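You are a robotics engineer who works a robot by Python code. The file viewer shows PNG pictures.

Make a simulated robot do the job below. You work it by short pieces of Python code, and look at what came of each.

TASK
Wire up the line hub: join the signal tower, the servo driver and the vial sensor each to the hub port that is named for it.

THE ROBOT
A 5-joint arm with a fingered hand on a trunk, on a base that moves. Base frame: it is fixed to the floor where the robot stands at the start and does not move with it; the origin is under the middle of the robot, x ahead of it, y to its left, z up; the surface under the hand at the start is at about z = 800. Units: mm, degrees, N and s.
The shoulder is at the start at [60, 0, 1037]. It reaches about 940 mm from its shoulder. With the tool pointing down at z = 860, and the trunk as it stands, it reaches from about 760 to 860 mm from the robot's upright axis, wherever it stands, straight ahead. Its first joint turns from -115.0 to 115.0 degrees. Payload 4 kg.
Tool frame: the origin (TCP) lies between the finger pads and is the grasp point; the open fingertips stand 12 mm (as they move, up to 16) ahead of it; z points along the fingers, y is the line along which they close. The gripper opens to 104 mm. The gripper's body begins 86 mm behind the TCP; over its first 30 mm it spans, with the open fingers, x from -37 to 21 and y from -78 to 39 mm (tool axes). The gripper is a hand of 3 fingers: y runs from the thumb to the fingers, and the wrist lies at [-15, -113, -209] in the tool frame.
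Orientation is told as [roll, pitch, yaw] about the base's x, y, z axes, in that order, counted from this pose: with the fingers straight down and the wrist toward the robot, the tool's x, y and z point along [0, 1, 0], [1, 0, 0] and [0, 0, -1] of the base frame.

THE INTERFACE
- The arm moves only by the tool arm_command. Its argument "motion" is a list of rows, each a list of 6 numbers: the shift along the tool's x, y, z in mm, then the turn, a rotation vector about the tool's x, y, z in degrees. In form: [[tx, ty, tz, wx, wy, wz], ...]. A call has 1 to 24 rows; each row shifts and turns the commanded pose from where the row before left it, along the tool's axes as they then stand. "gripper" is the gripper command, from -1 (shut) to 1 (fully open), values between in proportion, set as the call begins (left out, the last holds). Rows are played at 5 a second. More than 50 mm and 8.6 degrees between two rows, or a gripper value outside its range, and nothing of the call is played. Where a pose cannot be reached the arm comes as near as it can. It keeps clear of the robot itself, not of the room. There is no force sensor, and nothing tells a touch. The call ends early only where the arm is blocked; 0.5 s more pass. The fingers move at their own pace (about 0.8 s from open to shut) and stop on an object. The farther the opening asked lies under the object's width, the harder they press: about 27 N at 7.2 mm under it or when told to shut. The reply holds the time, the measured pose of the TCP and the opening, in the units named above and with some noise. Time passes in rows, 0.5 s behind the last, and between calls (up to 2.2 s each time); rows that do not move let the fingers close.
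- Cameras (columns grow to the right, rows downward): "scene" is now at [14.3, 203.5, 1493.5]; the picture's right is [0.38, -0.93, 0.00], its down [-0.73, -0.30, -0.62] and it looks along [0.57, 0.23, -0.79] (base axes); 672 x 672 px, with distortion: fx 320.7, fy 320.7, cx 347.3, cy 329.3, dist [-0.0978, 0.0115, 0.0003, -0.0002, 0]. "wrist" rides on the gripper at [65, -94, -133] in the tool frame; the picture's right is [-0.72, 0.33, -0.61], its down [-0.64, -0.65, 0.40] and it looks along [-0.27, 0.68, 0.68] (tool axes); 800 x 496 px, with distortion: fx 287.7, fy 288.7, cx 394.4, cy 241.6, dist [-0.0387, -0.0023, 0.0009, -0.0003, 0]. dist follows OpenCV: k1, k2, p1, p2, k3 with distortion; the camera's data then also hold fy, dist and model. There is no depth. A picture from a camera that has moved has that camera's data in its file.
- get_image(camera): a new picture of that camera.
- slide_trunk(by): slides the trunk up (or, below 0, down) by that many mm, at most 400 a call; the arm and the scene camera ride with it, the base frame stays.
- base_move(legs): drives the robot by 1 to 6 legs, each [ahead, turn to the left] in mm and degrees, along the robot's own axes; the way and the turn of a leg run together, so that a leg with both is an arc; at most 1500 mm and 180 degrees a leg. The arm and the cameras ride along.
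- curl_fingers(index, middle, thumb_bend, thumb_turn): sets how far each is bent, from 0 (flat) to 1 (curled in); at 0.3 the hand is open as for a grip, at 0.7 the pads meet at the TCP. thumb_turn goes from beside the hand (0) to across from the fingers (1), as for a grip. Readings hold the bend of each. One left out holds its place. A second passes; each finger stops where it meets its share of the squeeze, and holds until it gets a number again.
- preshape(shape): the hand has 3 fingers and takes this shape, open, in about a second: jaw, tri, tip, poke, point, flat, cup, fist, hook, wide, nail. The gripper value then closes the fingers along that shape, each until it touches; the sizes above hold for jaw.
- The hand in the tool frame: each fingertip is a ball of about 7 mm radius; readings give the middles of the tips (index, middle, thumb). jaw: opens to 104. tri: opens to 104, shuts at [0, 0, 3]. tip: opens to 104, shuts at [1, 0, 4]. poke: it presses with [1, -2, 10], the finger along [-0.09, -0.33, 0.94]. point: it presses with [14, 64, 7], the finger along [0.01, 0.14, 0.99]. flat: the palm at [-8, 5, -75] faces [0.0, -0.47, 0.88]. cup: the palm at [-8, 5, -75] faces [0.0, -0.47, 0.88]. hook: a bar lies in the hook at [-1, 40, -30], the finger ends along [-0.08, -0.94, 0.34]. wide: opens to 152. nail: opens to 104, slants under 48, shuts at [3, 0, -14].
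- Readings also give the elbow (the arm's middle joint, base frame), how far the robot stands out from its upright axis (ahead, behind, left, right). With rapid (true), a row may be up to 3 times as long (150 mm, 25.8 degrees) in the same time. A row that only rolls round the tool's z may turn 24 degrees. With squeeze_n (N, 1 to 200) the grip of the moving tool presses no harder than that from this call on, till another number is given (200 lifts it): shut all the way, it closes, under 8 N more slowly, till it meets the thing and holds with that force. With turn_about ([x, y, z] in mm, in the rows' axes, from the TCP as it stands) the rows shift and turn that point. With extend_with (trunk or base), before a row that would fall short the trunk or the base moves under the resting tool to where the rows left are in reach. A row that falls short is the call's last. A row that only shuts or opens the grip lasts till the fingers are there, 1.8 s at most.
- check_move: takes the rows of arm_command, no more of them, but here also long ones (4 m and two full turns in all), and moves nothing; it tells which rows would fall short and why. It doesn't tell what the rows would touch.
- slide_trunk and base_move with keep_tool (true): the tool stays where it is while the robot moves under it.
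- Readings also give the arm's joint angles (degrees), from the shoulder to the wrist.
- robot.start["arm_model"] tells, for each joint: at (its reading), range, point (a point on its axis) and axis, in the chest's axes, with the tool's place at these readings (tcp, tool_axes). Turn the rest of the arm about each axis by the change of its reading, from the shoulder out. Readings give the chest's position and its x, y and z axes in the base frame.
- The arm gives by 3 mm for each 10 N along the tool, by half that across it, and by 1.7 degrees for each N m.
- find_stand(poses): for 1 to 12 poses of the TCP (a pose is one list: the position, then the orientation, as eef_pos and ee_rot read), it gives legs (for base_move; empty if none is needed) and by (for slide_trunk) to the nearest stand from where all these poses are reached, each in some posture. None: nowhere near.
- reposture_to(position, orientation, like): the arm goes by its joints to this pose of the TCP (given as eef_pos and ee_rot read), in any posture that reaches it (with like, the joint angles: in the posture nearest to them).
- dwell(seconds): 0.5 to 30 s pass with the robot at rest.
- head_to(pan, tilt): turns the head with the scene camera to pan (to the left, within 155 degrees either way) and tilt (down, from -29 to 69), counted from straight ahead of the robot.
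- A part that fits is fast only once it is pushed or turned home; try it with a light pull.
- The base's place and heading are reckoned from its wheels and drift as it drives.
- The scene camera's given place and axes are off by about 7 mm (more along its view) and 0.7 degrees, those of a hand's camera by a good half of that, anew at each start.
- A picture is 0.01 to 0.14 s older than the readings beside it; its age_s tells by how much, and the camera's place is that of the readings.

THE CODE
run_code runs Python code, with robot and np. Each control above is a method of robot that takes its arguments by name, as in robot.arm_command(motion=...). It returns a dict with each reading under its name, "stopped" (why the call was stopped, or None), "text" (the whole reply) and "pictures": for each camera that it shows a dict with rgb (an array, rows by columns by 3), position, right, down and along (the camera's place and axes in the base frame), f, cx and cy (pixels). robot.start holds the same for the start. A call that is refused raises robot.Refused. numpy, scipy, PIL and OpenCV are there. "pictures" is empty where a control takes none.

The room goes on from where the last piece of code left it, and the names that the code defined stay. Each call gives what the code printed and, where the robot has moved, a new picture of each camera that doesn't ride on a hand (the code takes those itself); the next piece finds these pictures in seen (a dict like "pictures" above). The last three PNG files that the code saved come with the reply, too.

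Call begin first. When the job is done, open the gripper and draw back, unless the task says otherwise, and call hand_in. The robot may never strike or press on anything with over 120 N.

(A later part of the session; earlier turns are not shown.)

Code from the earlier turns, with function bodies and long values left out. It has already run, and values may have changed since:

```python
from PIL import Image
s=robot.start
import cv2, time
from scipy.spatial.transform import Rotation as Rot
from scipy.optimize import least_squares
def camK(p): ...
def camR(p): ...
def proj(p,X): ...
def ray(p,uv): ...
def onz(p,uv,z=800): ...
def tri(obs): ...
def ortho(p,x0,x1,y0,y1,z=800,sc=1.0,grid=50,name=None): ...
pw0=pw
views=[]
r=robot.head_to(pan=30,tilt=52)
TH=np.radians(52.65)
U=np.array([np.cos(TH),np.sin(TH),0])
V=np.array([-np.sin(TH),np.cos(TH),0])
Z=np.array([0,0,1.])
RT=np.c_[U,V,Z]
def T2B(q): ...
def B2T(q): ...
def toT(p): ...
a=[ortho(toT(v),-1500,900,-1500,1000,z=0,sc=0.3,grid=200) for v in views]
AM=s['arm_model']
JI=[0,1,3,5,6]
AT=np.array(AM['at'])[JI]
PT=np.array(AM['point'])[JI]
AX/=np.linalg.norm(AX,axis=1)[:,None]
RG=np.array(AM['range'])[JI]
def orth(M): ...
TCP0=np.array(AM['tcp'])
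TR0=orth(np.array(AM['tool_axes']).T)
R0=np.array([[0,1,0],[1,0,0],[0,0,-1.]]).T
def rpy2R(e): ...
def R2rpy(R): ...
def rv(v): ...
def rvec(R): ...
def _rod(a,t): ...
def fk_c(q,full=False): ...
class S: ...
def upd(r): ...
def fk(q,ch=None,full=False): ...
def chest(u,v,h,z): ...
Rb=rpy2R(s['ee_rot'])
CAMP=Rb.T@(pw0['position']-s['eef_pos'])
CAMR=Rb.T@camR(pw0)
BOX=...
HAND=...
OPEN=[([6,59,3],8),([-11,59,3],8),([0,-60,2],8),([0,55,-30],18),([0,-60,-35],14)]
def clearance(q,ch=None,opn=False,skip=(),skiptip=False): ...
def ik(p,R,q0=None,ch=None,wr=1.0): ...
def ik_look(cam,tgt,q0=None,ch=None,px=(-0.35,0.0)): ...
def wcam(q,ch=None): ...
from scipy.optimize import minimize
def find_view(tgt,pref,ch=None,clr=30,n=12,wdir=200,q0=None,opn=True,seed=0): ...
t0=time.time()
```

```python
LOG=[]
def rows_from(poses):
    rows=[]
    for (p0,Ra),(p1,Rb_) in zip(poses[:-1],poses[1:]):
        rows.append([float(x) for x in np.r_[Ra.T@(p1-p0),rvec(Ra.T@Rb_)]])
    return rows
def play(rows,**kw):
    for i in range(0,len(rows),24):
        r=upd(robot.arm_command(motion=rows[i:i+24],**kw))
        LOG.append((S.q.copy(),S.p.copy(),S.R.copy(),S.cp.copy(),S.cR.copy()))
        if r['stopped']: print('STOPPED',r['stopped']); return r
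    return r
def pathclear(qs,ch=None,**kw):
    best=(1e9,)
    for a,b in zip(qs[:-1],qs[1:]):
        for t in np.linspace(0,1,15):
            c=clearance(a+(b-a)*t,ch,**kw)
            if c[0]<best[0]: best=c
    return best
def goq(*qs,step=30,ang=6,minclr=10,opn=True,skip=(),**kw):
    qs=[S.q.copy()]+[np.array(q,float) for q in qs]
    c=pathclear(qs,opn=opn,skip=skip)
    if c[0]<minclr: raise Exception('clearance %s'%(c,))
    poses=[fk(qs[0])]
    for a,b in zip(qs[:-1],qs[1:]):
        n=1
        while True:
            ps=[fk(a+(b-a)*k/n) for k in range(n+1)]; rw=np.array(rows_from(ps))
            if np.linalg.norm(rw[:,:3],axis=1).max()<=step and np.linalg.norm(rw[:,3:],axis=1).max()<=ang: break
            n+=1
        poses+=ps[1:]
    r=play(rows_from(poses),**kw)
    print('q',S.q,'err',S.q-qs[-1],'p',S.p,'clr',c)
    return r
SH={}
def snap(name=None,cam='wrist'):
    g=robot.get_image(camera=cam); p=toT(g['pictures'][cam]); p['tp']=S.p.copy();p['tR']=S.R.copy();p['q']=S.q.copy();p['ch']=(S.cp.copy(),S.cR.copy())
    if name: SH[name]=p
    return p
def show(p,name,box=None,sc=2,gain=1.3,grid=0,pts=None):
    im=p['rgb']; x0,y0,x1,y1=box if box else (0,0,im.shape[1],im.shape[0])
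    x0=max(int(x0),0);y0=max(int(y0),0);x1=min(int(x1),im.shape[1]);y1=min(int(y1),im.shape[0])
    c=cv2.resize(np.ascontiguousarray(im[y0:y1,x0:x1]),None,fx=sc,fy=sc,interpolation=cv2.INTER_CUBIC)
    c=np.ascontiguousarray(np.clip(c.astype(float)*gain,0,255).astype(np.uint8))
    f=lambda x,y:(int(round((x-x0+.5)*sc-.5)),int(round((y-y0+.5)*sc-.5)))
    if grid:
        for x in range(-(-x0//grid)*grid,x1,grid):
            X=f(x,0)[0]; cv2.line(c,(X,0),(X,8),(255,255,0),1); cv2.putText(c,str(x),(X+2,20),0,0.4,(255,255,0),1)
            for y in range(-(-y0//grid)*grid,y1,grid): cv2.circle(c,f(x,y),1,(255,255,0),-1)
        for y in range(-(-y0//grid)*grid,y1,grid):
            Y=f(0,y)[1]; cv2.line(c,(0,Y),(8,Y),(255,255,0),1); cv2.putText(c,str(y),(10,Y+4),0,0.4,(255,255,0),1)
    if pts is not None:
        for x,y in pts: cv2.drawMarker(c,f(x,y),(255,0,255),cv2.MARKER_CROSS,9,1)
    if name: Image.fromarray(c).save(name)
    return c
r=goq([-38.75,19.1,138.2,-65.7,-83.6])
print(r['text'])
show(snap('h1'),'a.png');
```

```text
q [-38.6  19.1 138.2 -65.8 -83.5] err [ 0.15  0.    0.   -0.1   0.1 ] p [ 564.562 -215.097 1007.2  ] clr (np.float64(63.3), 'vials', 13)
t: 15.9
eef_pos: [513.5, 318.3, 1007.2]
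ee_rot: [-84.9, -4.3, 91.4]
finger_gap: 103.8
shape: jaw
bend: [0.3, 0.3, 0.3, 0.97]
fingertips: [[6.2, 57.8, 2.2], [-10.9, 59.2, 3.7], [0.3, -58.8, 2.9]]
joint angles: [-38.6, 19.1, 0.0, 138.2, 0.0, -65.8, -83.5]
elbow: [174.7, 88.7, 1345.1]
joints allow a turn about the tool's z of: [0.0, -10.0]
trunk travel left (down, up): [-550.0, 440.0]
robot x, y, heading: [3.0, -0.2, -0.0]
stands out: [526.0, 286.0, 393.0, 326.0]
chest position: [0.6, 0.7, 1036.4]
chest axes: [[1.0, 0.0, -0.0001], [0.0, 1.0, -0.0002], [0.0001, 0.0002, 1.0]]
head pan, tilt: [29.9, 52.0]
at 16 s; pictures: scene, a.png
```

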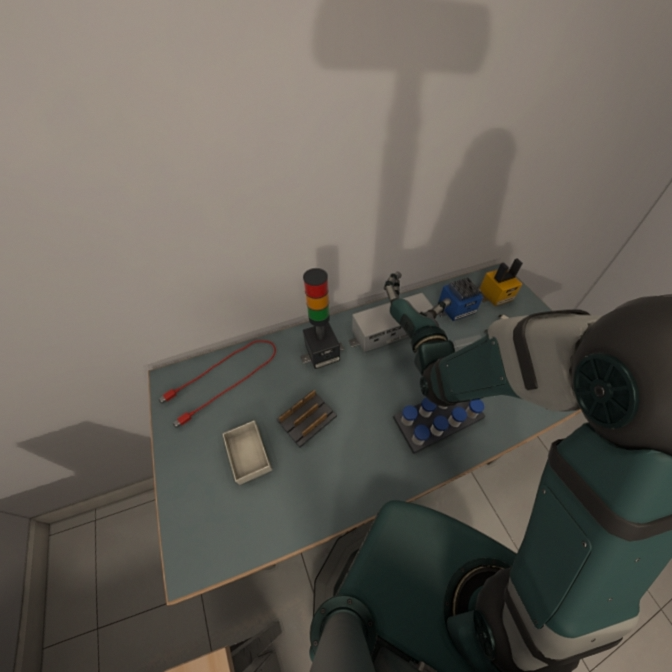

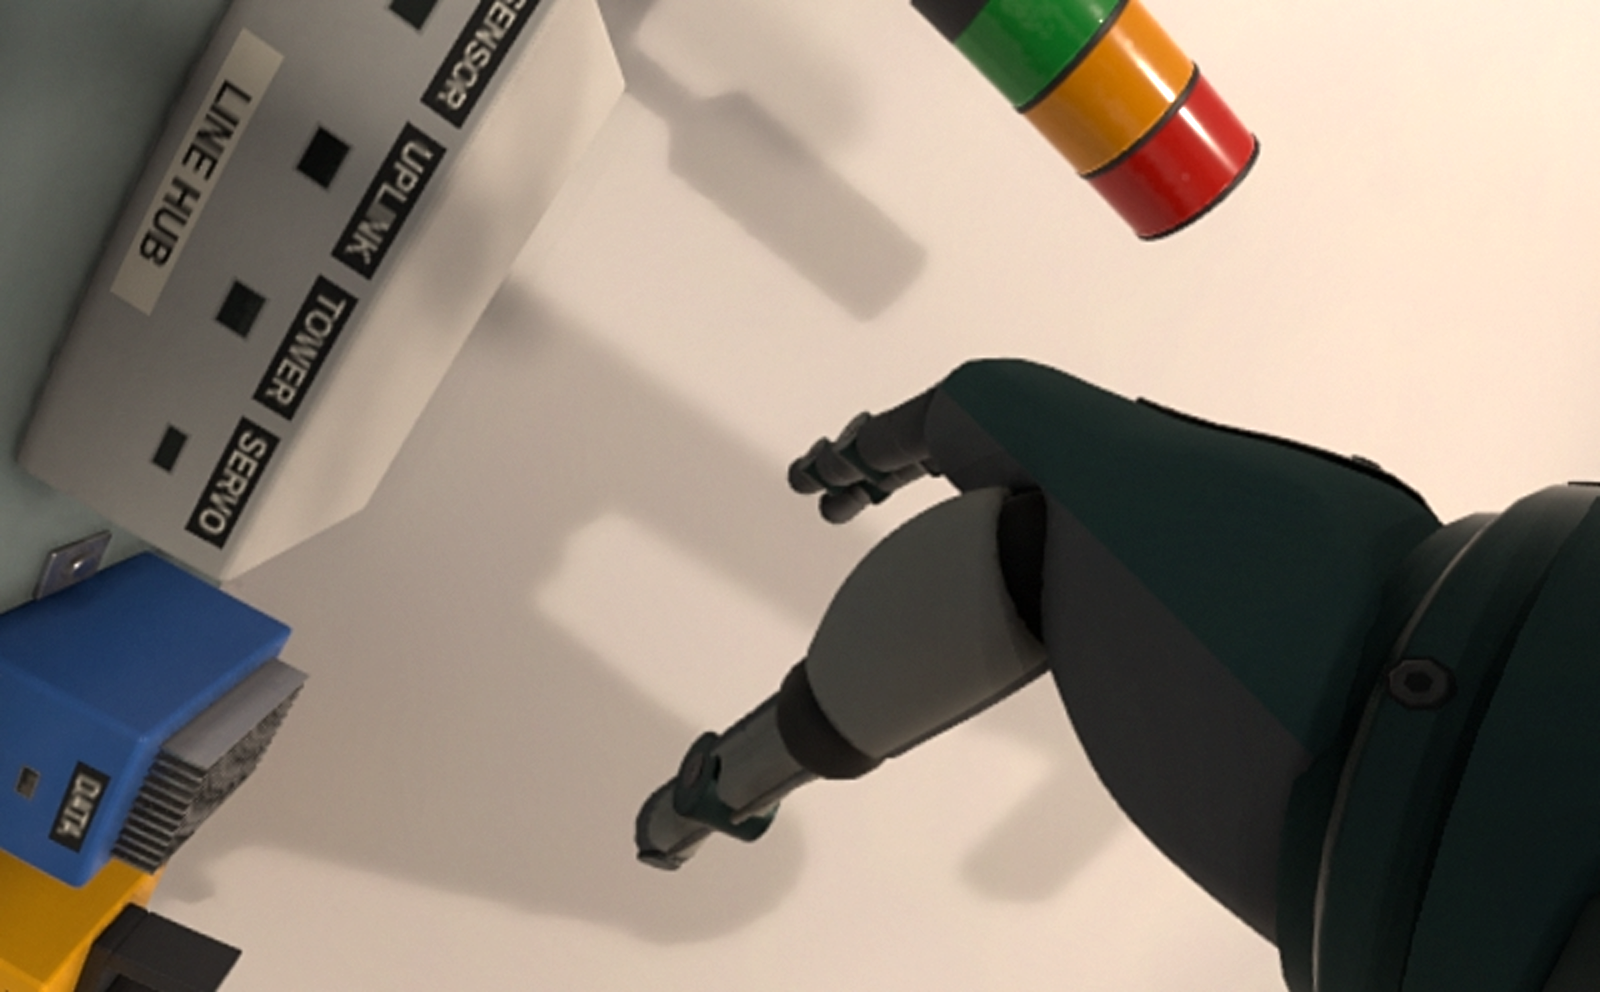

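```python
def rect(p,o,ex,ey,w,h,sc=4,name=None,gain=1.6,grid=10,lab=None):
    # centre o, ex to picture right, ey to picture up
    o=np.array(o,float);ex=np.array(ex,float);ey=np.array(ey,float)
    a=(np.arange(int(w*sc))-w*sc/2)/sc; b=(h*sc/2-np.arange(int(h*sc)))/sc
    A,B=np.meshgrid(a,b)
    uv=proj(p,o+A.reshape(-1,1)*ex+B.reshape(-1,1)*ey).reshape(A.shape+(2,)).astype(np.float32)
    im=cv2.remap(p['rgb'],uv[...,0],uv[...,1],cv2.INTER_CUBIC)
    im=np.ascontiguousarray(np.clip(im.astype(float)*gain,0,255).astype(np.uint8))
    if grid:
        ox=o@ex;oy=o@ey
        sx=ex[np.abs(ex).argmax()] if np.abs(ex).max()>.999 else None
        if sx is None: ox=0;oy=0;sx=1
        sy=np.sign(ey[np.abs(ey).argmax()]) if np.abs(ey).max()>.999 and ox!=0 else 1
        for g in np.arange(np.ceil((ox-w/2)/grid)*grid,ox+w/2,grid):
            X=int(round((g-ox+w/2)*sc)); cv2.line(im,(X,0),(X,6),(255,255,0),1); cv2.putText(im,str(int(g*sx)),(X-10,18),0,0.35,(255,255,0),1)
            for k in np.arange(np.ceil((oy-h/2)/grid)*grid,oy+h/2,grid): cv2.circle(im,(X,int(round((oy+h/2-k)*sc))),1,(255,255,0),-1)
        for k in np.arange(np.ceil((oy-h/2)/grid)*grid,oy+h/2,grid):
            Y=int(round((oy+h/2-k)*sc)); cv2.putText(im,str(int(k*sy)),(2,Y+4),0,0.35,(255,255,0),1)
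    if lab: cv2.putText(im,lab,(40,im.shape[0]-6),0,0.5,(0,255,255),1)
    if name: Image.fromarray(im).save(name)
    return im
def face(p,v,w=240,u=592,z=835,h=90,sc=6,**k): return rect(p,[u,v,z],[0,-1,0],[0,0,1],w,h,sc,**k)
def top(p,u,v,w=100,h=100,z=800,sc=6,**k): return rect(p,[u,v,z],[0,-1,0],[1,0,0],w,h,sc,**k)
def sv(name,*ims,ax=0):
    if ax==0:
        W=max(i.shape[1] for i in ims); ims=[np.pad(i,((0,4),(0,W-i.shape[1]),(0,0))) for i in ims]; Image.fromarray(np.vstack(ims)).save(name)
    else:
        H=max(i.shape[0] for i in ims); ims=[np.pad(i,((0,H-i.shape[0]),(0,4),(0,0))) for i in ims]; Image.fromarray(np.hstack(ims)).save(name)
goq([-38.3,33,125,-61,-99.8]); snap('h2')
show(SH['h2'],'a.png')
sv('b.png',face(SH['h1'],-200),face(SH['h2'],-200))
```

```text
q [-38.2  33.  124.7 -60.8 -99.7] err [ 0.1  0.  -0.3  0.2  0.1] p [ 624.715 -237.874  949.5  ] clr (np.float64(41.9), 'vials', 13)
at 17 s; pictures: scene, a.png, b.png
```

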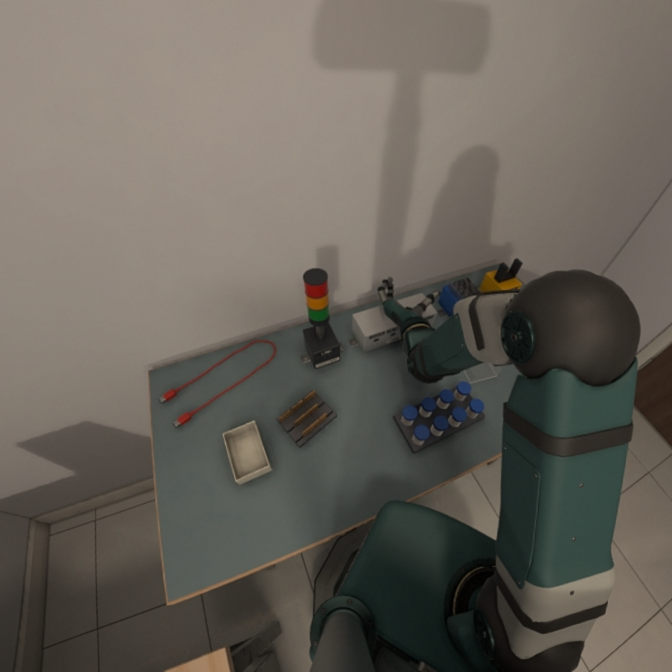

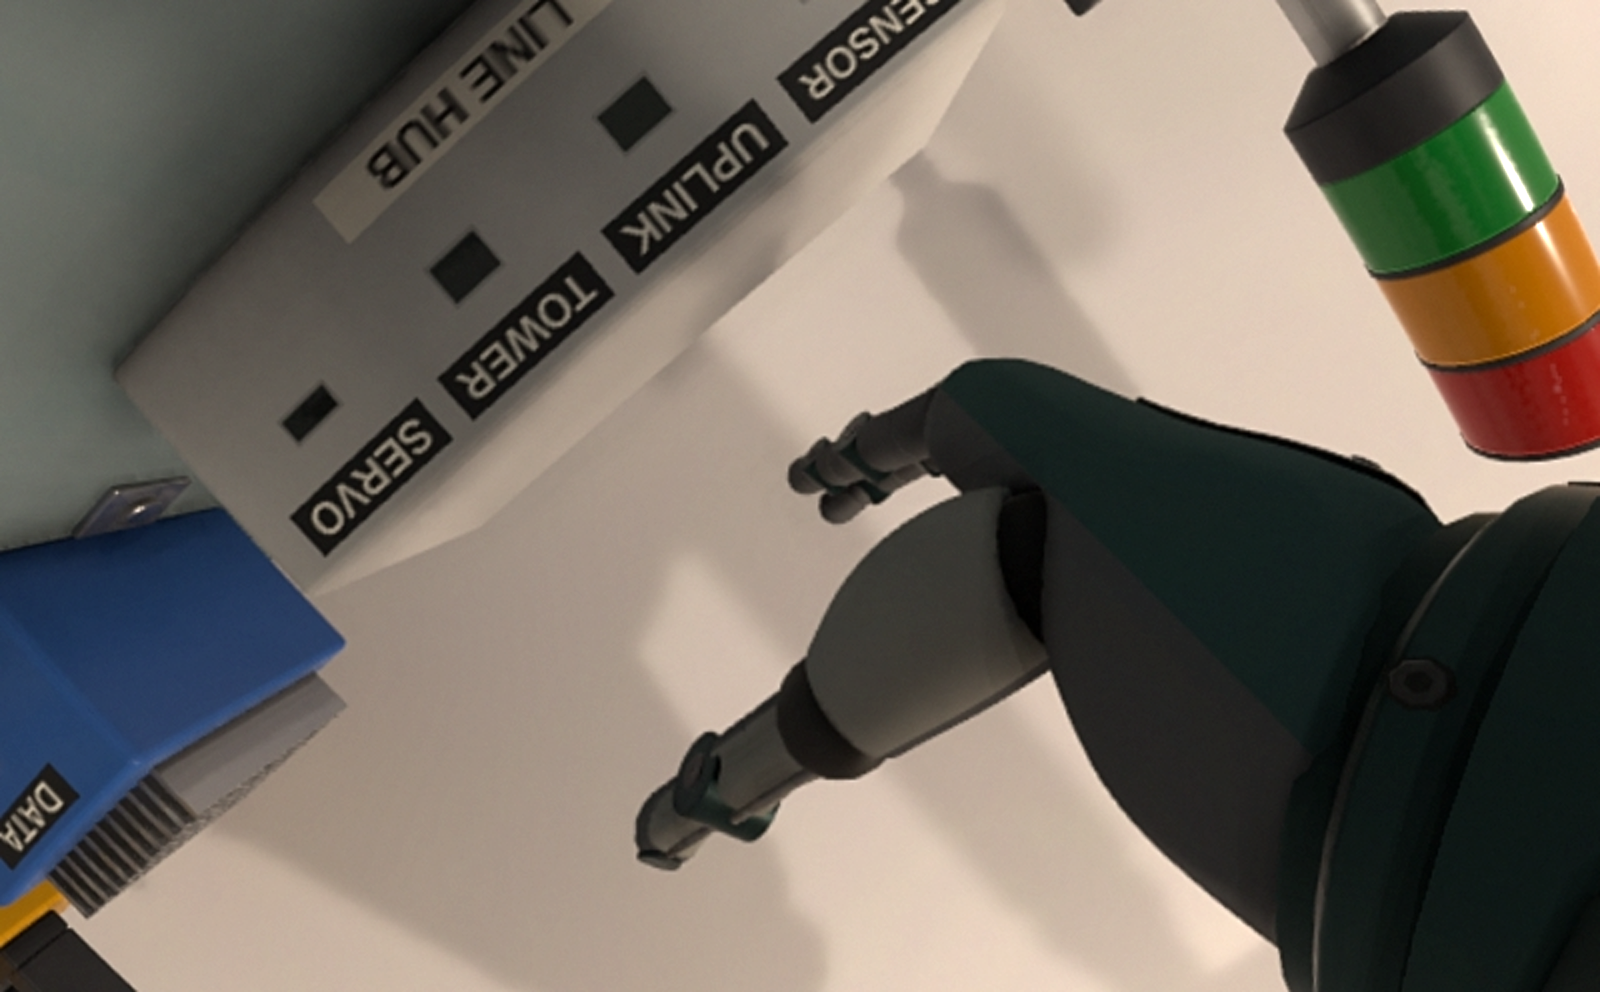

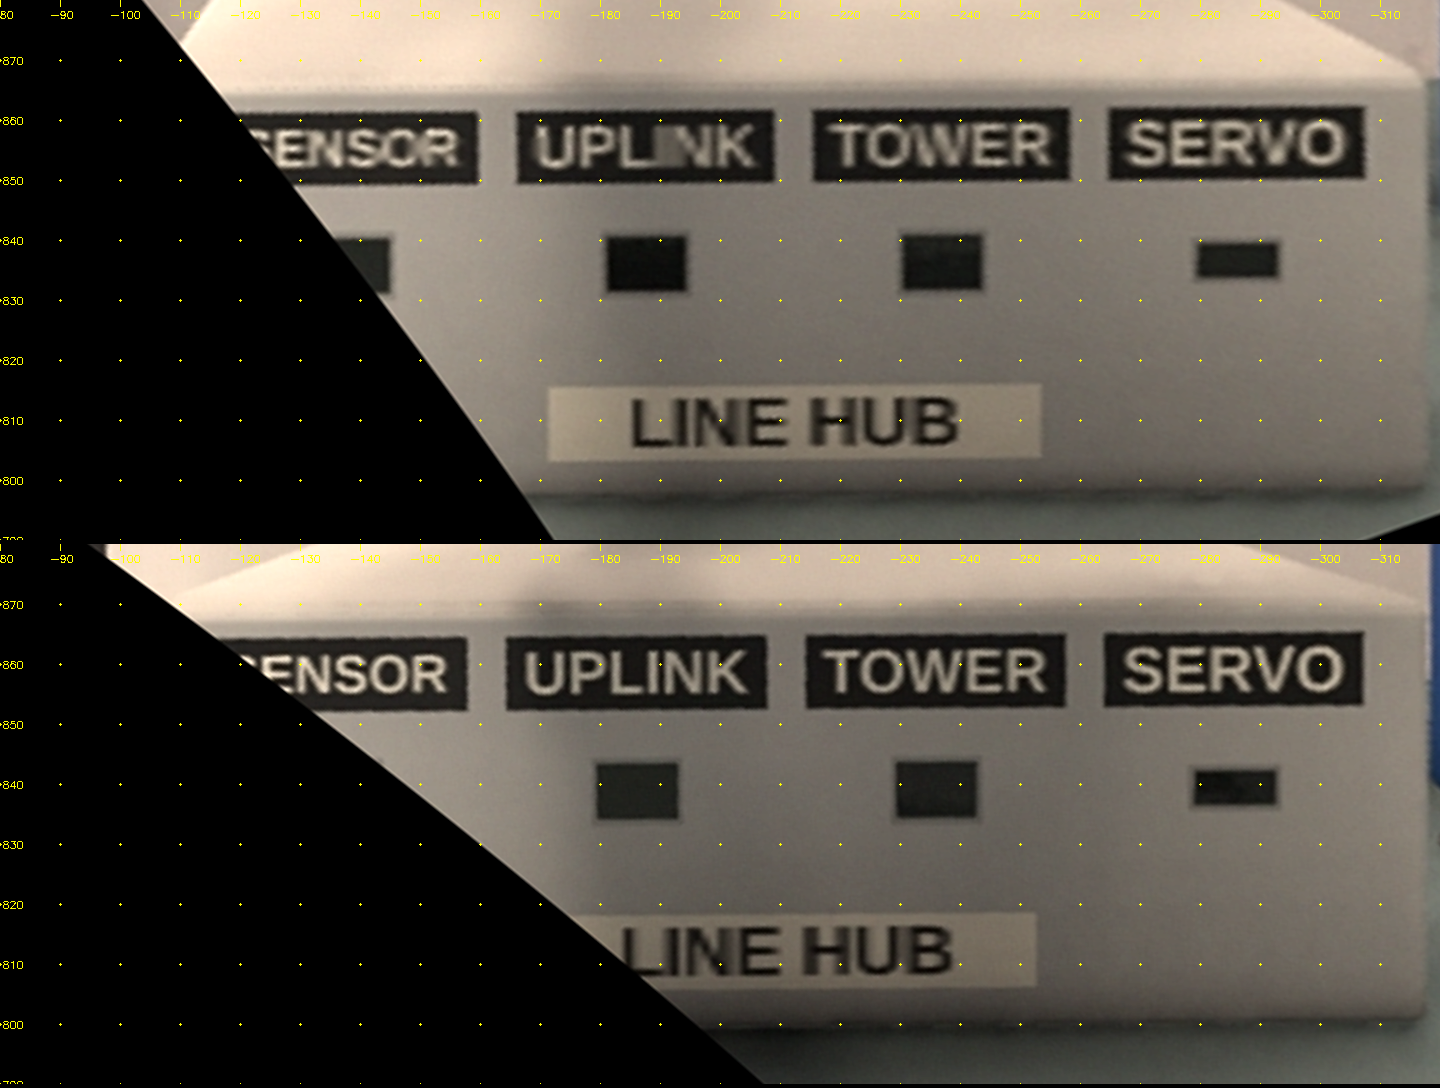

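```python
goq([-38.75,19.1,138.2,-65.7,-83.6],[-15,22,125,-45,-50],[-1.3,38,99,-17,-12]); snap('d1')
show(SH['d1'],'a.png')
sv('b.png',face(SH['d1'],-490,w=260),top(SH['d1'],480,-490,260,160,z=805))
```

```text
q [ -1.4  37.6  99.3 -17.1 -12.1] err [-0.1 -0.4  0.3 -0.1 -0.1] p [ 475.182 -583.079  900.   ] clr (np.float64(34.1), 'sensor', 15)
at 21 s; pictures: scene, a.png, b.png
```

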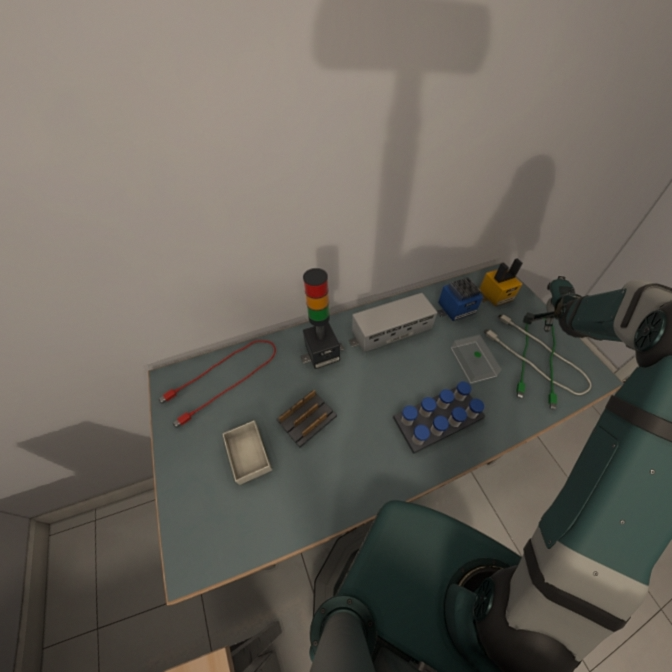

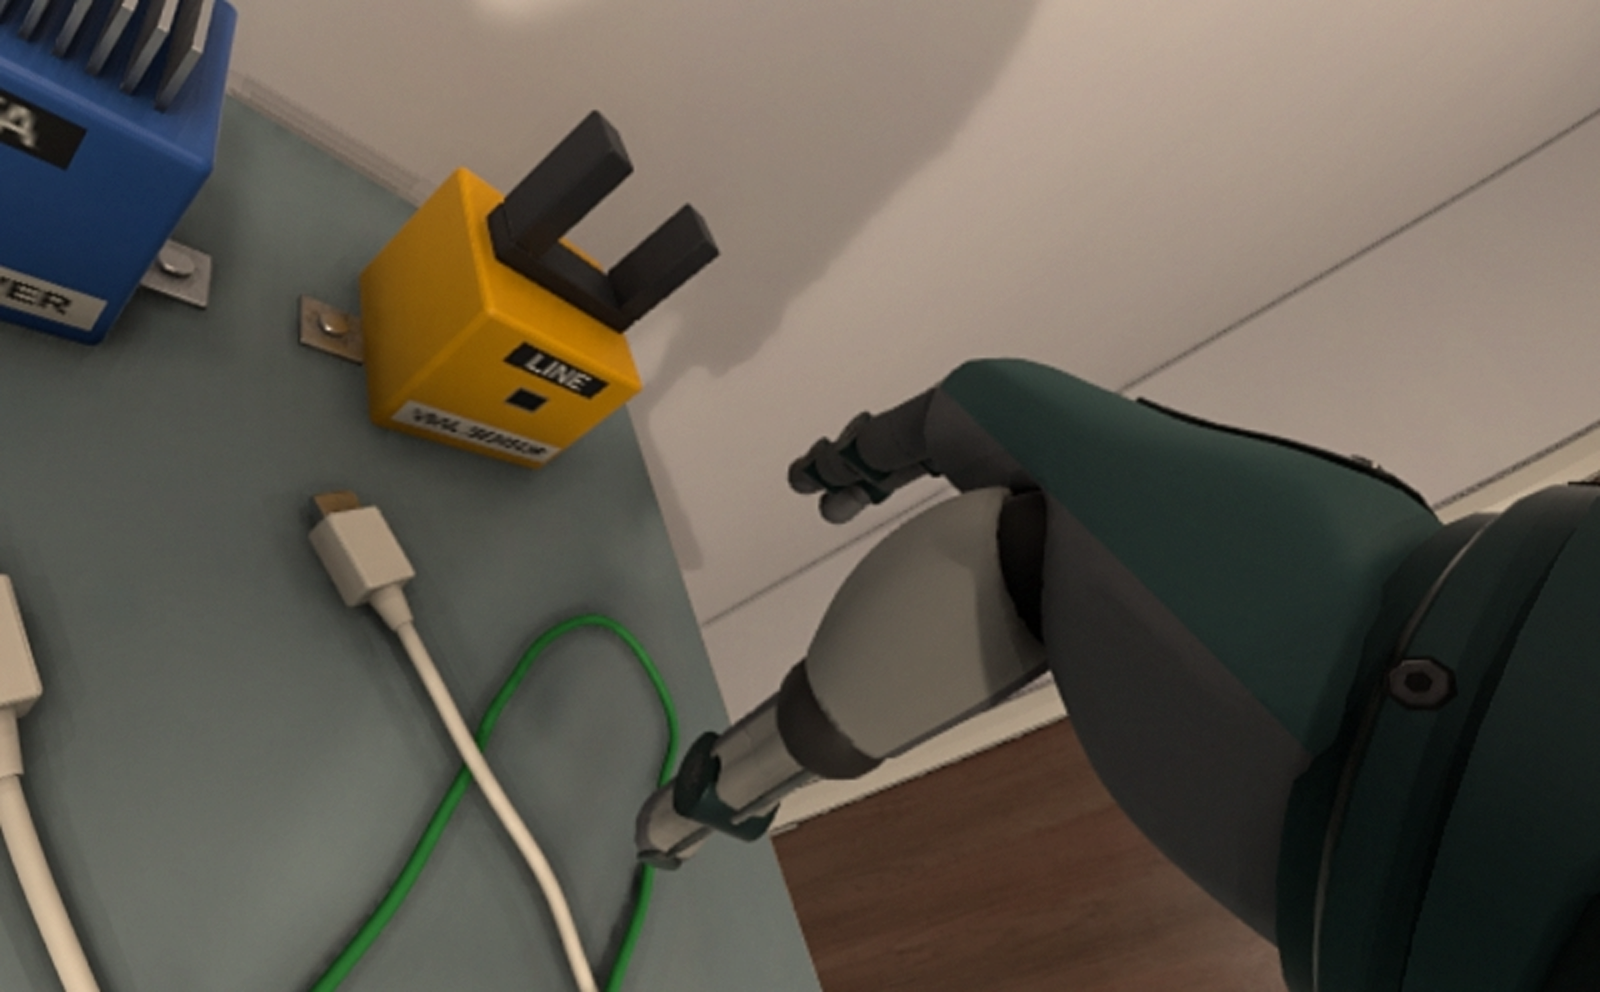

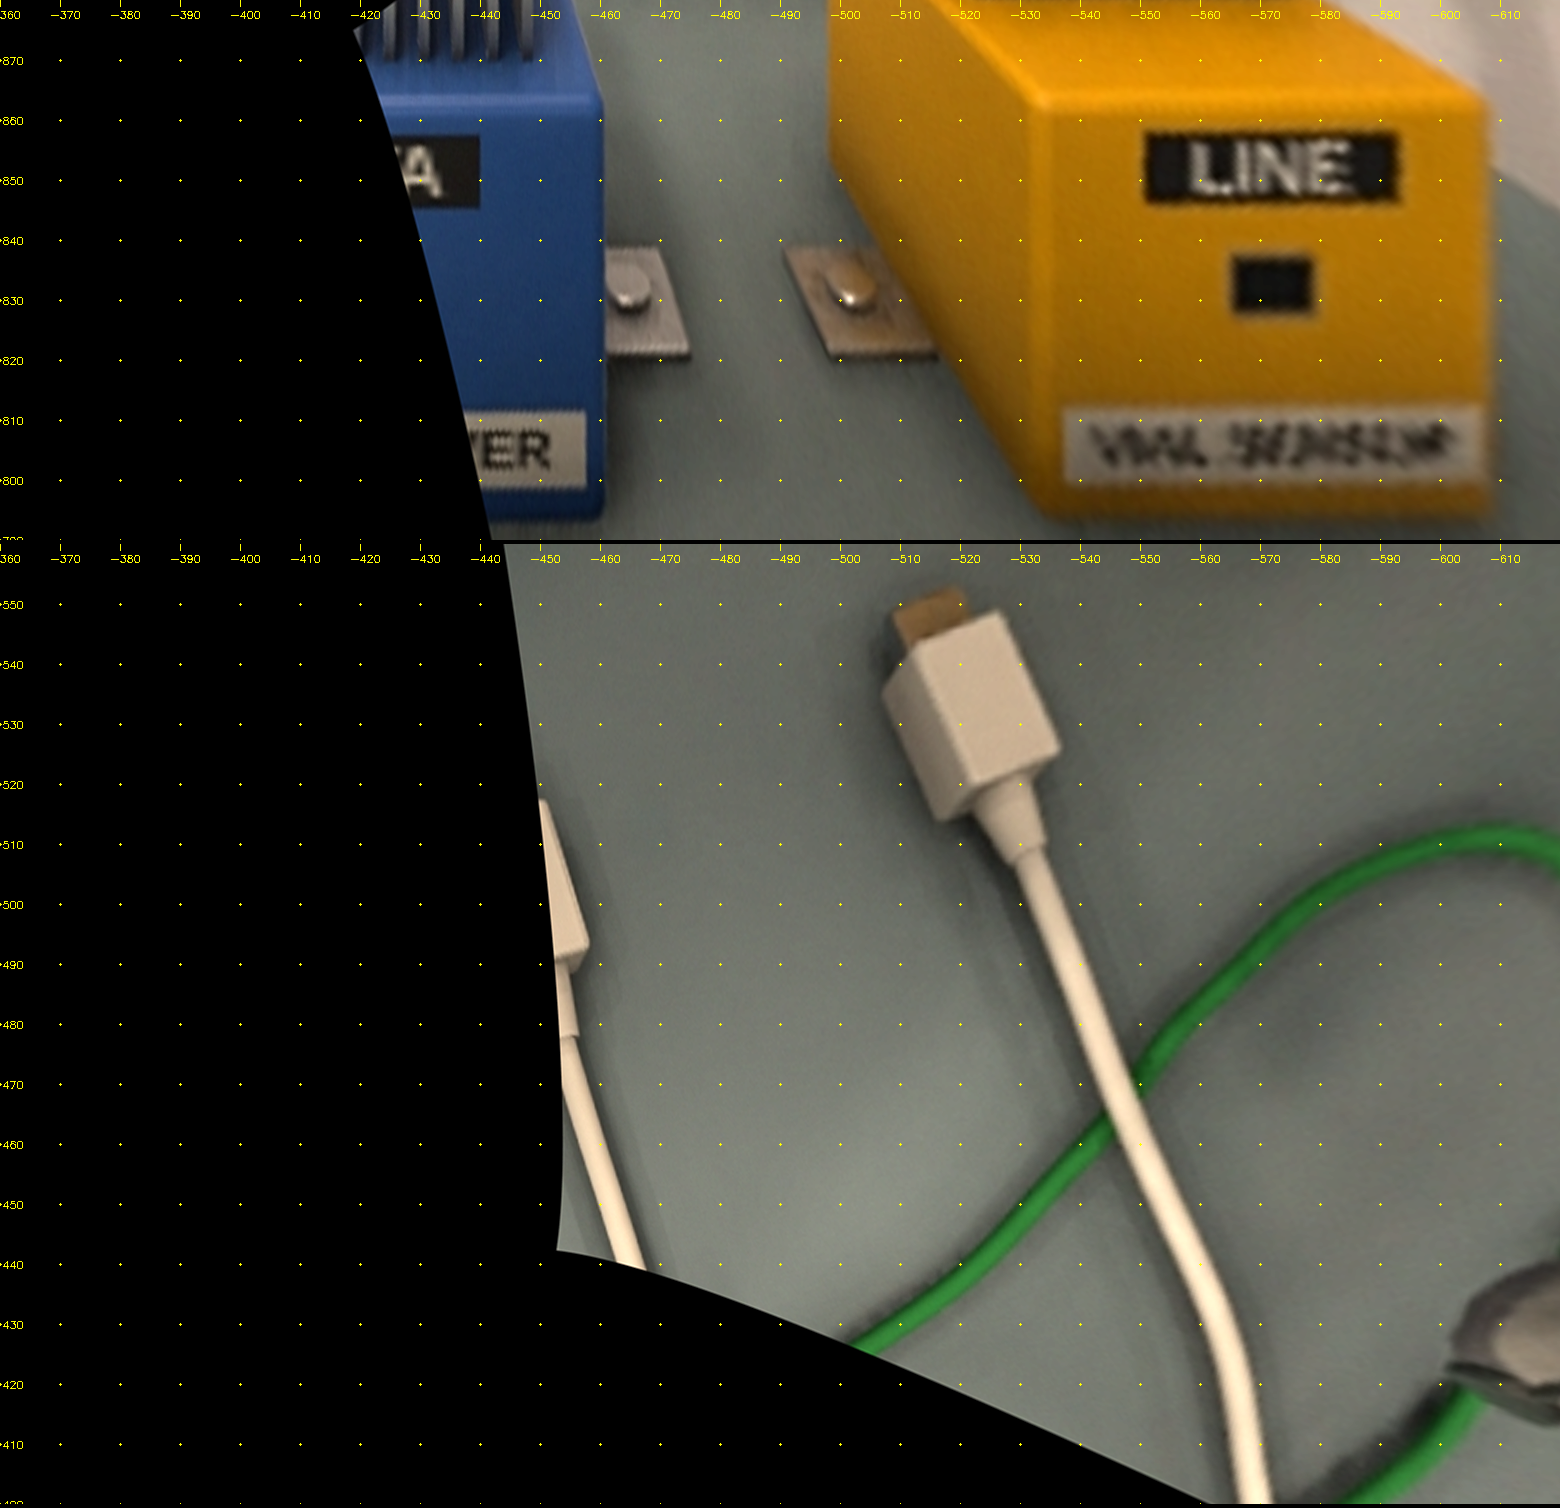

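```python
for tgt in ([510,-480,805],[305,-440,805]):
    o=find_view(tgt,[0.1,0,-1],n=6,clr=40,wdir=150)
    for c,q in o[:3]: print(round(c),q,fk(q)[0],wcam(q)['position'],clearance(q,opn=True),pathclear([S.q,q],opn=True),proj(wcam(q),tgt))
```

```text
183 [-1.844 49.233 75.771 16.045  1.939] [ 501.087 -591.     851.967] [ 492.155 -475.581  983.732] (np.float64(40.0), 'table', 17) (np.float64(40.0), 'table', 17) [[146.258 379.171]]
184 [-1.316 49.061 76.041 16.732  4.649] [ 495.412 -591.851  851.146] [ 489.821 -479.988  986.123] (np.float64(40.0), 'table', 17) (np.float64(40.0), 'table', 17) [[146.297 380.133]]
194 [ -1.882  48.74   75.735  18.377 -10.595] [ 489.764 -588.944  851.945] [ 476.352 -467.583  977.862] (np.float64(40.0), 'table', 15) (np.float64(40.0), 'table', 15) [[144.867 296.793]]
181 [  7.274  32.353 122.143 -33.657 -59.159] [ 311.147 -565.986  851.869] [ 261.916 -401.817  889.127] (np.float64(40.0), 'table', 15) (np.float64(39.7), 'table', 17) [[146.02  122.378]]
190 [ 10.9    28.108 115.123  -3.001 -19.475] [ 287.027 -544.594  851.042] [ 293.299 -411.95   965.626] (np.float64(40.0), 'table', 17) (np.float64(40.0), 'table', 17) [[144.435 316.838]]
203 [ 13.87   27.894 107.243  16.802 -15.446] [ 259.189 -546.071  868.295] [ 285.039 -440.804 1006.186] (np.float64(46.6), 'table', 15) (np.float64(46.6), 'table', 15) [[147.061 282.889]]
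at 21 s; pictures: none, as the robot has not moved
```

```python
goq([-3,46,76,17,-10]); snap('d2')
goq([5,30,105,0,-15],[10.9,27,115,-3,-19.5]); snap('g1')
goq([7.3,31,122,-33.6,-59]); snap('g2')
show(SH['d2'],'a.png')
show(SH['g1'],'b.png')
show(SH['g2'],'c.png');
```

```text
q [ -3.   46.2  75.9  17.2 -10.2] err [ 0.   0.2 -0.1  0.2 -0.2] p [ 506.391 -588.697  886.   ] clr (np.float64(23.9), 'sensor', 18)
q [ 10.8  27.  115.3  -3.3 -19.4] err [-0.1  0.   0.3 -0.3  0.1] p [ 289.833 -546.911  861.8  ] clr (np.float64(24.0), 'sensor', 18)
q [  7.3  31.2 121.6 -33.5 -59.3] err [ 0.   0.2 -0.4  0.1 -0.3] p [ 314.648 -572.504  867.9  ] clr (np.float64(42.3), 'table', 17)
at 27 s; pictures: scene, a.png, b.png, c.png
```

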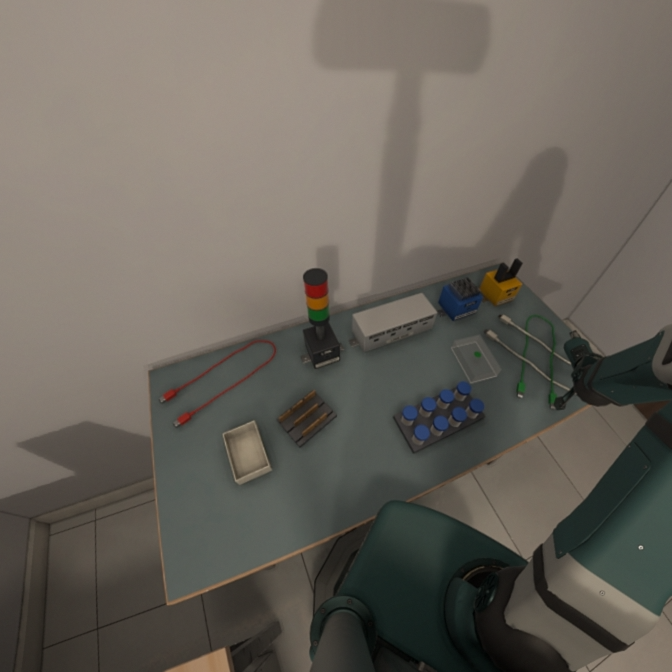

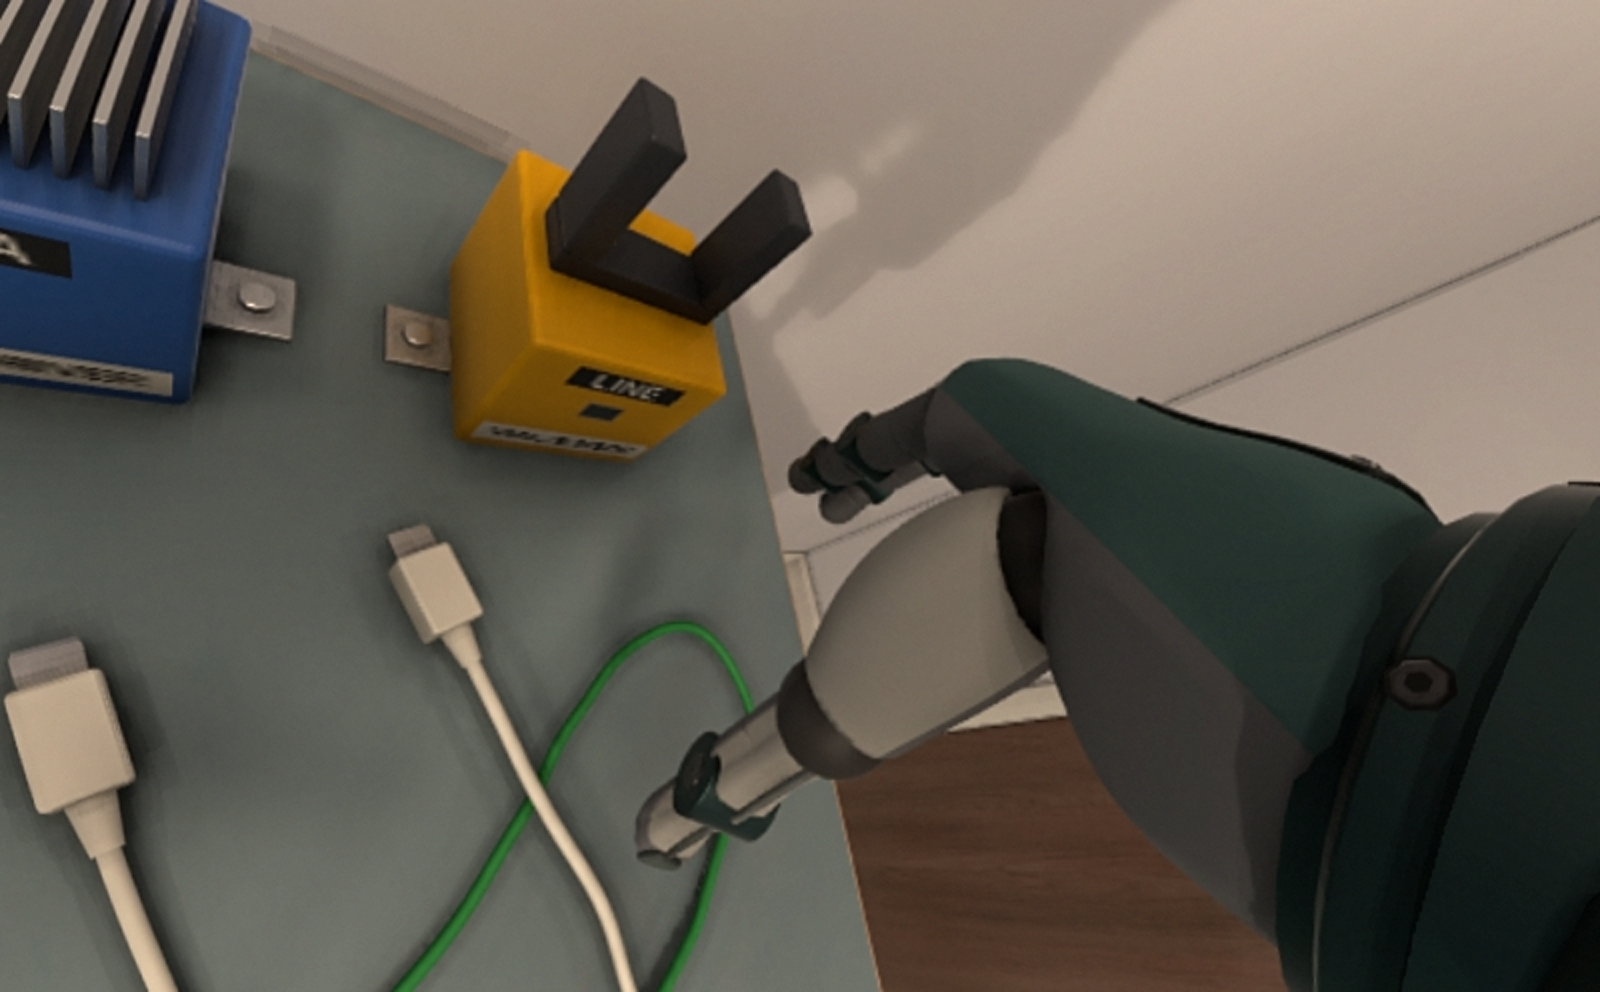

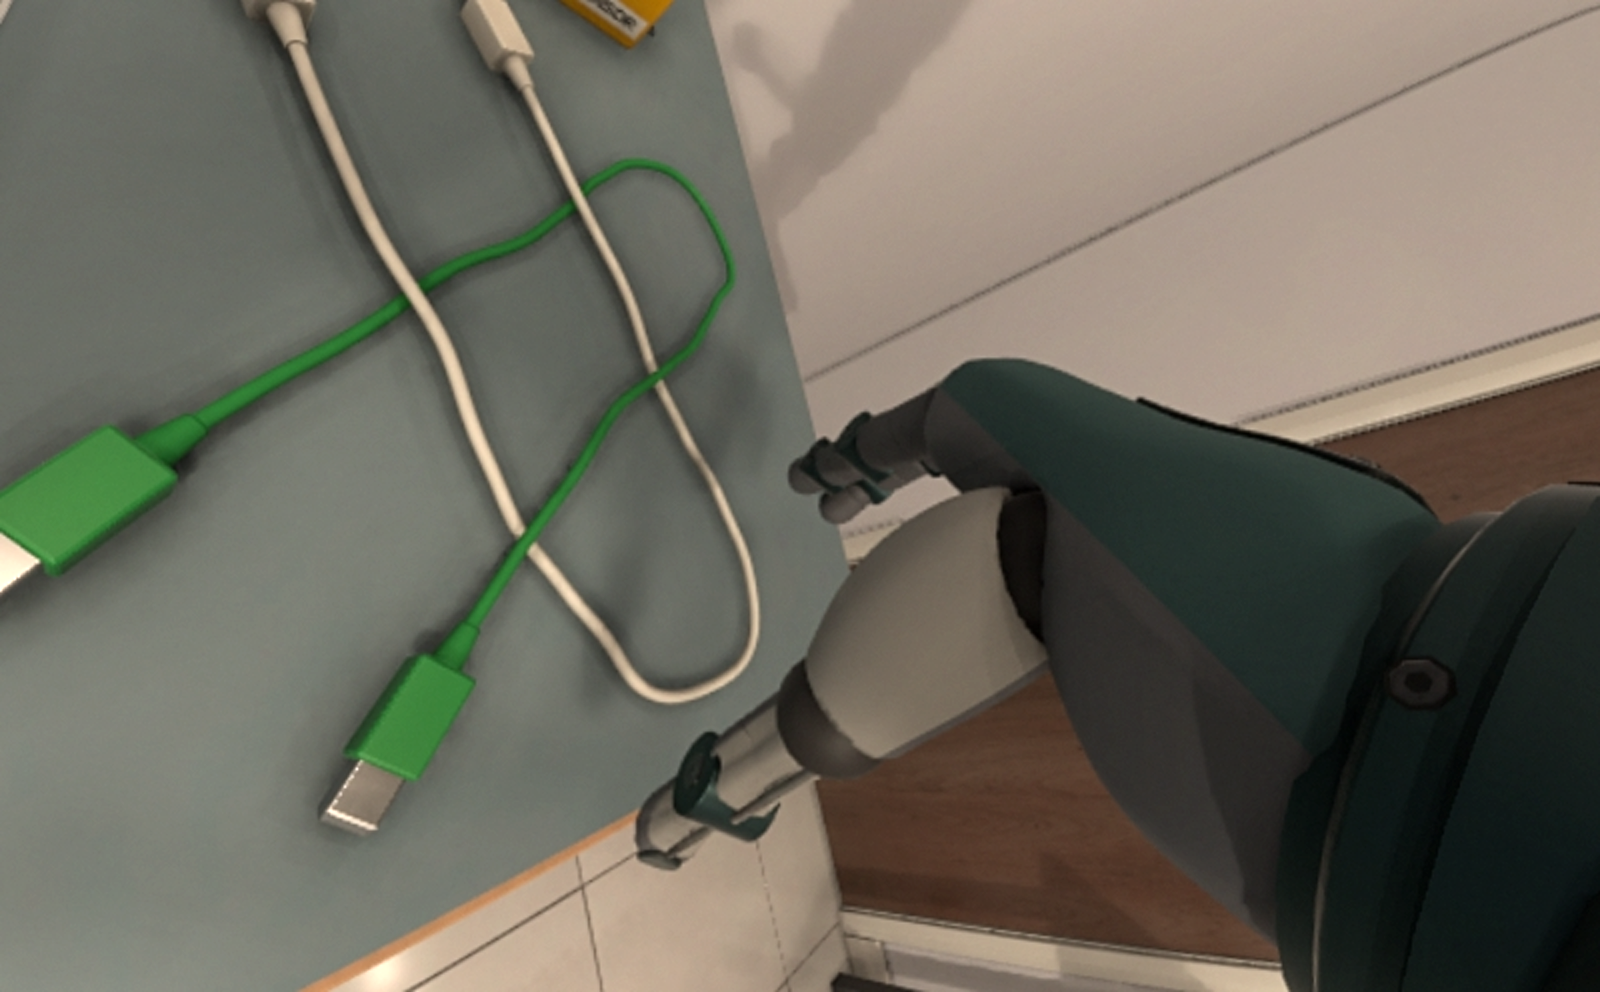

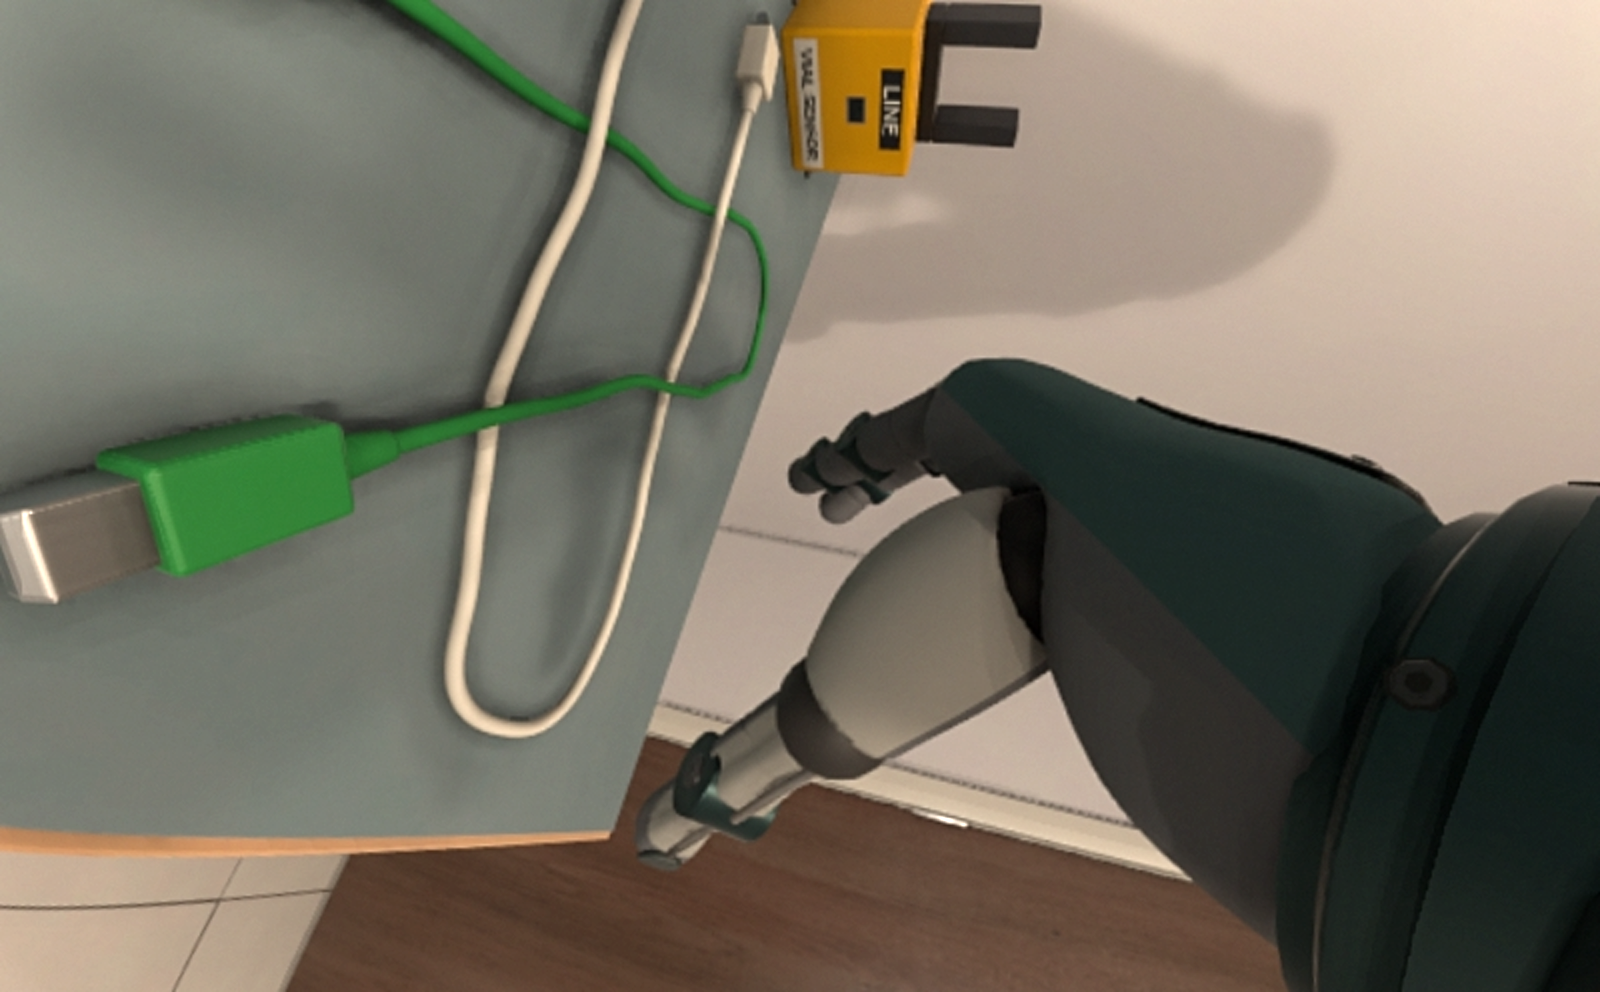

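```python
for k,p in SH.items():
    pf,Rf=fk(p['q'],p['ch'])
    print(k,p['tR'].T@(p['position']-p['tp']),rvec(CAMR.T@p['tR'].T@camR(p)),'fk err',pf-p['tp'],rvec(Rf@p['tR'].T))
for tgt,pref in (([592,0,835],[1,0,-0.4]),([615,380,805],[0,0,-1])):
    o=find_view(tgt,pref,n=8,clr=40,wdir=150,q0=np.array([-60,30,110,-30,-50.]) if tgt[1]==0 else np.array([-95,45,80,0,-50.]))
    for c,q in o[:4]: print(round(c),q,fk(q)[0],wcam(q)['position'],clearance(q,opn=True),proj(wcam(q),tgt))
```

```text
h1 [  64.741  -93.649 -133.4  ] [-0.004  0.001 -0.154] fk err [ 0.524  0.773 -0.184] [-0.003  0.042 -0.078]
h2 [  63.94   -93.594 -132.071] [-0.022 -0.158 -0.249] fk err [ 1.254 -0.181  0.482] [-0.123  0.009 -0.128]
d1 [  65.53   -94.703 -132.078] [ 0.045  0.024 -0.049] fk err [ 0.665  0.415 -0.598] [ 0.013 -0.058  0.044]
d2 [  65.517  -93.954 -132.345] [-0.089  0.021  0.009] fk err [ 0.945  0.59  -1.389] [-0.045  0.019  0.043]
g1 [  64.555  -94.489 -132.588] [ 0.093  0.064 -0.023] fk err [-0.511 -0.128 -0.534] [-0.061 -0.052 -0.002]
g2 [  65.41   -94.723 -131.4  ] [ 0.06   0.147 -0.007] fk err [-0.099 -0.186 -1.116] [-0.024 -0.085  0.172]
227 [-68.819  23.929 135.422 -46.087 -91.766] [568.198  68.882 907.035] [398.547  24.47  910.113] (np.float64(40.0), 'pcb', 13) [[221.804 315.446]]
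248 [-46.751  22.084 137.81  -58.171 -11.143] [577.13  -95.677 932.025] [424.642 -13.268 958.853] (np.float64(40.0), 'tower', 18) [[143.881 274.957]]
259 [-47.022  19.452 137.739 -39.735  -6.113] [547.853 -86.926 890.413] [410.893  -6.513 964.839] (np.float64(40.0), 'tower', 18) [[246.061 226.797]]
292 [-49.159  16.457 137.222 -14.449  16.91 ] [491.878 -50.859 852.499] [409.247  15.759 992.133] (np.float64(40.0), 'hub', 18) [[329.969 181.616]]
181 [ -96.      67.095   60.559  -10.083 -119.641] [675.187 502.032 842.022] [568.649 364.317 863.179] (np.float64(40.1), 'table', 8) [[146.763 103.872]]
193 [-91.67   86.559   5.     48.538 -74.226] [700.083 450.855 851.196] [566.934 374.345 935.937] (np.float64(40.0), 'wall', 16) [[143.865 223.597]]
202 [-92.596  62.211  68.743 -25.305 -95.584] [699.683 459.236 882.798] [566.023 347.502 862.457] (np.float64(40.0), 'table', 13) [[146.758 104.072]]
207 [-91.681  76.924  20.475  43.703 -76.523] [697.852 448.038 870.663] [566.905 370.054 957.465] (np.float64(42.8), 'wall', 17) [[149.037 200.921]]
at 27 s; pictures: none, as the robot has not moved
```

```python
for i in range(4):
    upd(robot.dwell(seconds=0.5)); p=snap(); print(S.p,S.q,p['position'],p['along'],p['age_s'])
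goq([5,20,120,-30,-55],[-45,12,130,-35,-50],[-47,19,137,-48,-25]); snap('t1')
goq([-50,12,130,-35,-50],[-68.8,15,135,-46,-91],[-68.8,23,135.4,-46.1,-91.8]); snap('t2')
sv('a.png',show(SH['t1'],None,sc=1.5),show(SH['t2'],None,sc=1.5))
sv('b.png',face(SH['t1'],-40,w=240,gain=3),face(SH['t2'],-40,w=240,gain=3))
```

```text
[ 314.709 -572.583  867.9  ] [  7.3  31.2 121.6 -33.5 -59.2] [ 262.696 -408.993  899.9  ] [ 0.472 -0.858 -0.203] 0.045
[ 314.709 -572.583  867.9  ] [  7.3  31.2 121.6 -33.5 -59.2] [ 262.696 -408.993  899.9  ] [ 0.472 -0.858 -0.203] 0.02
[ 314.709 -572.583  867.9  ] [  7.3  31.2 121.6 -33.5 -59.2] [ 262.696 -408.993  899.9  ] [ 0.472 -0.858 -0.203] 0.029
[ 314.709 -572.583  867.9  ] [  7.3  31.2 121.6 -33.5 -59.2] [ 262.696 -408.993  899.9  ] [ 0.472 -0.858 -0.203] 0.037
q [-46.9  18.8 137.  -48.  -25. ] err [ 0.1 -0.2  0.   0.   0. ] p [ 570.251 -101.565  930.4  ] clr (np.float64(32.4), 'tower', 18)
Traceback (most recent call last):
  File "code14", line 5, in <module>
    goq([-50,12,130,-35,-50],[-68.8,15,135,-46,-91],[-68.8,23,135.4,-46.1,-91.8]); snap('t2')
    ~~~^^^^^^^^^^^^^^^^^^^^^^^^^^^^^^^^^^^^^^^^^^^^^^^^^^^^^^^^^^^^^^^^^^^^^^^^^^
  File "code8", line 24, in goq
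    if c[0]<minclr: raise Exception('clearance %s'%(c,))
                    ^^^^^^^^^^^^^^^^^^^^^^^^^^^^^^^^^^^^
Exception: clearance (np.float64(-20.0), 'tower', 6)
at 36 s; pictures: scene
```

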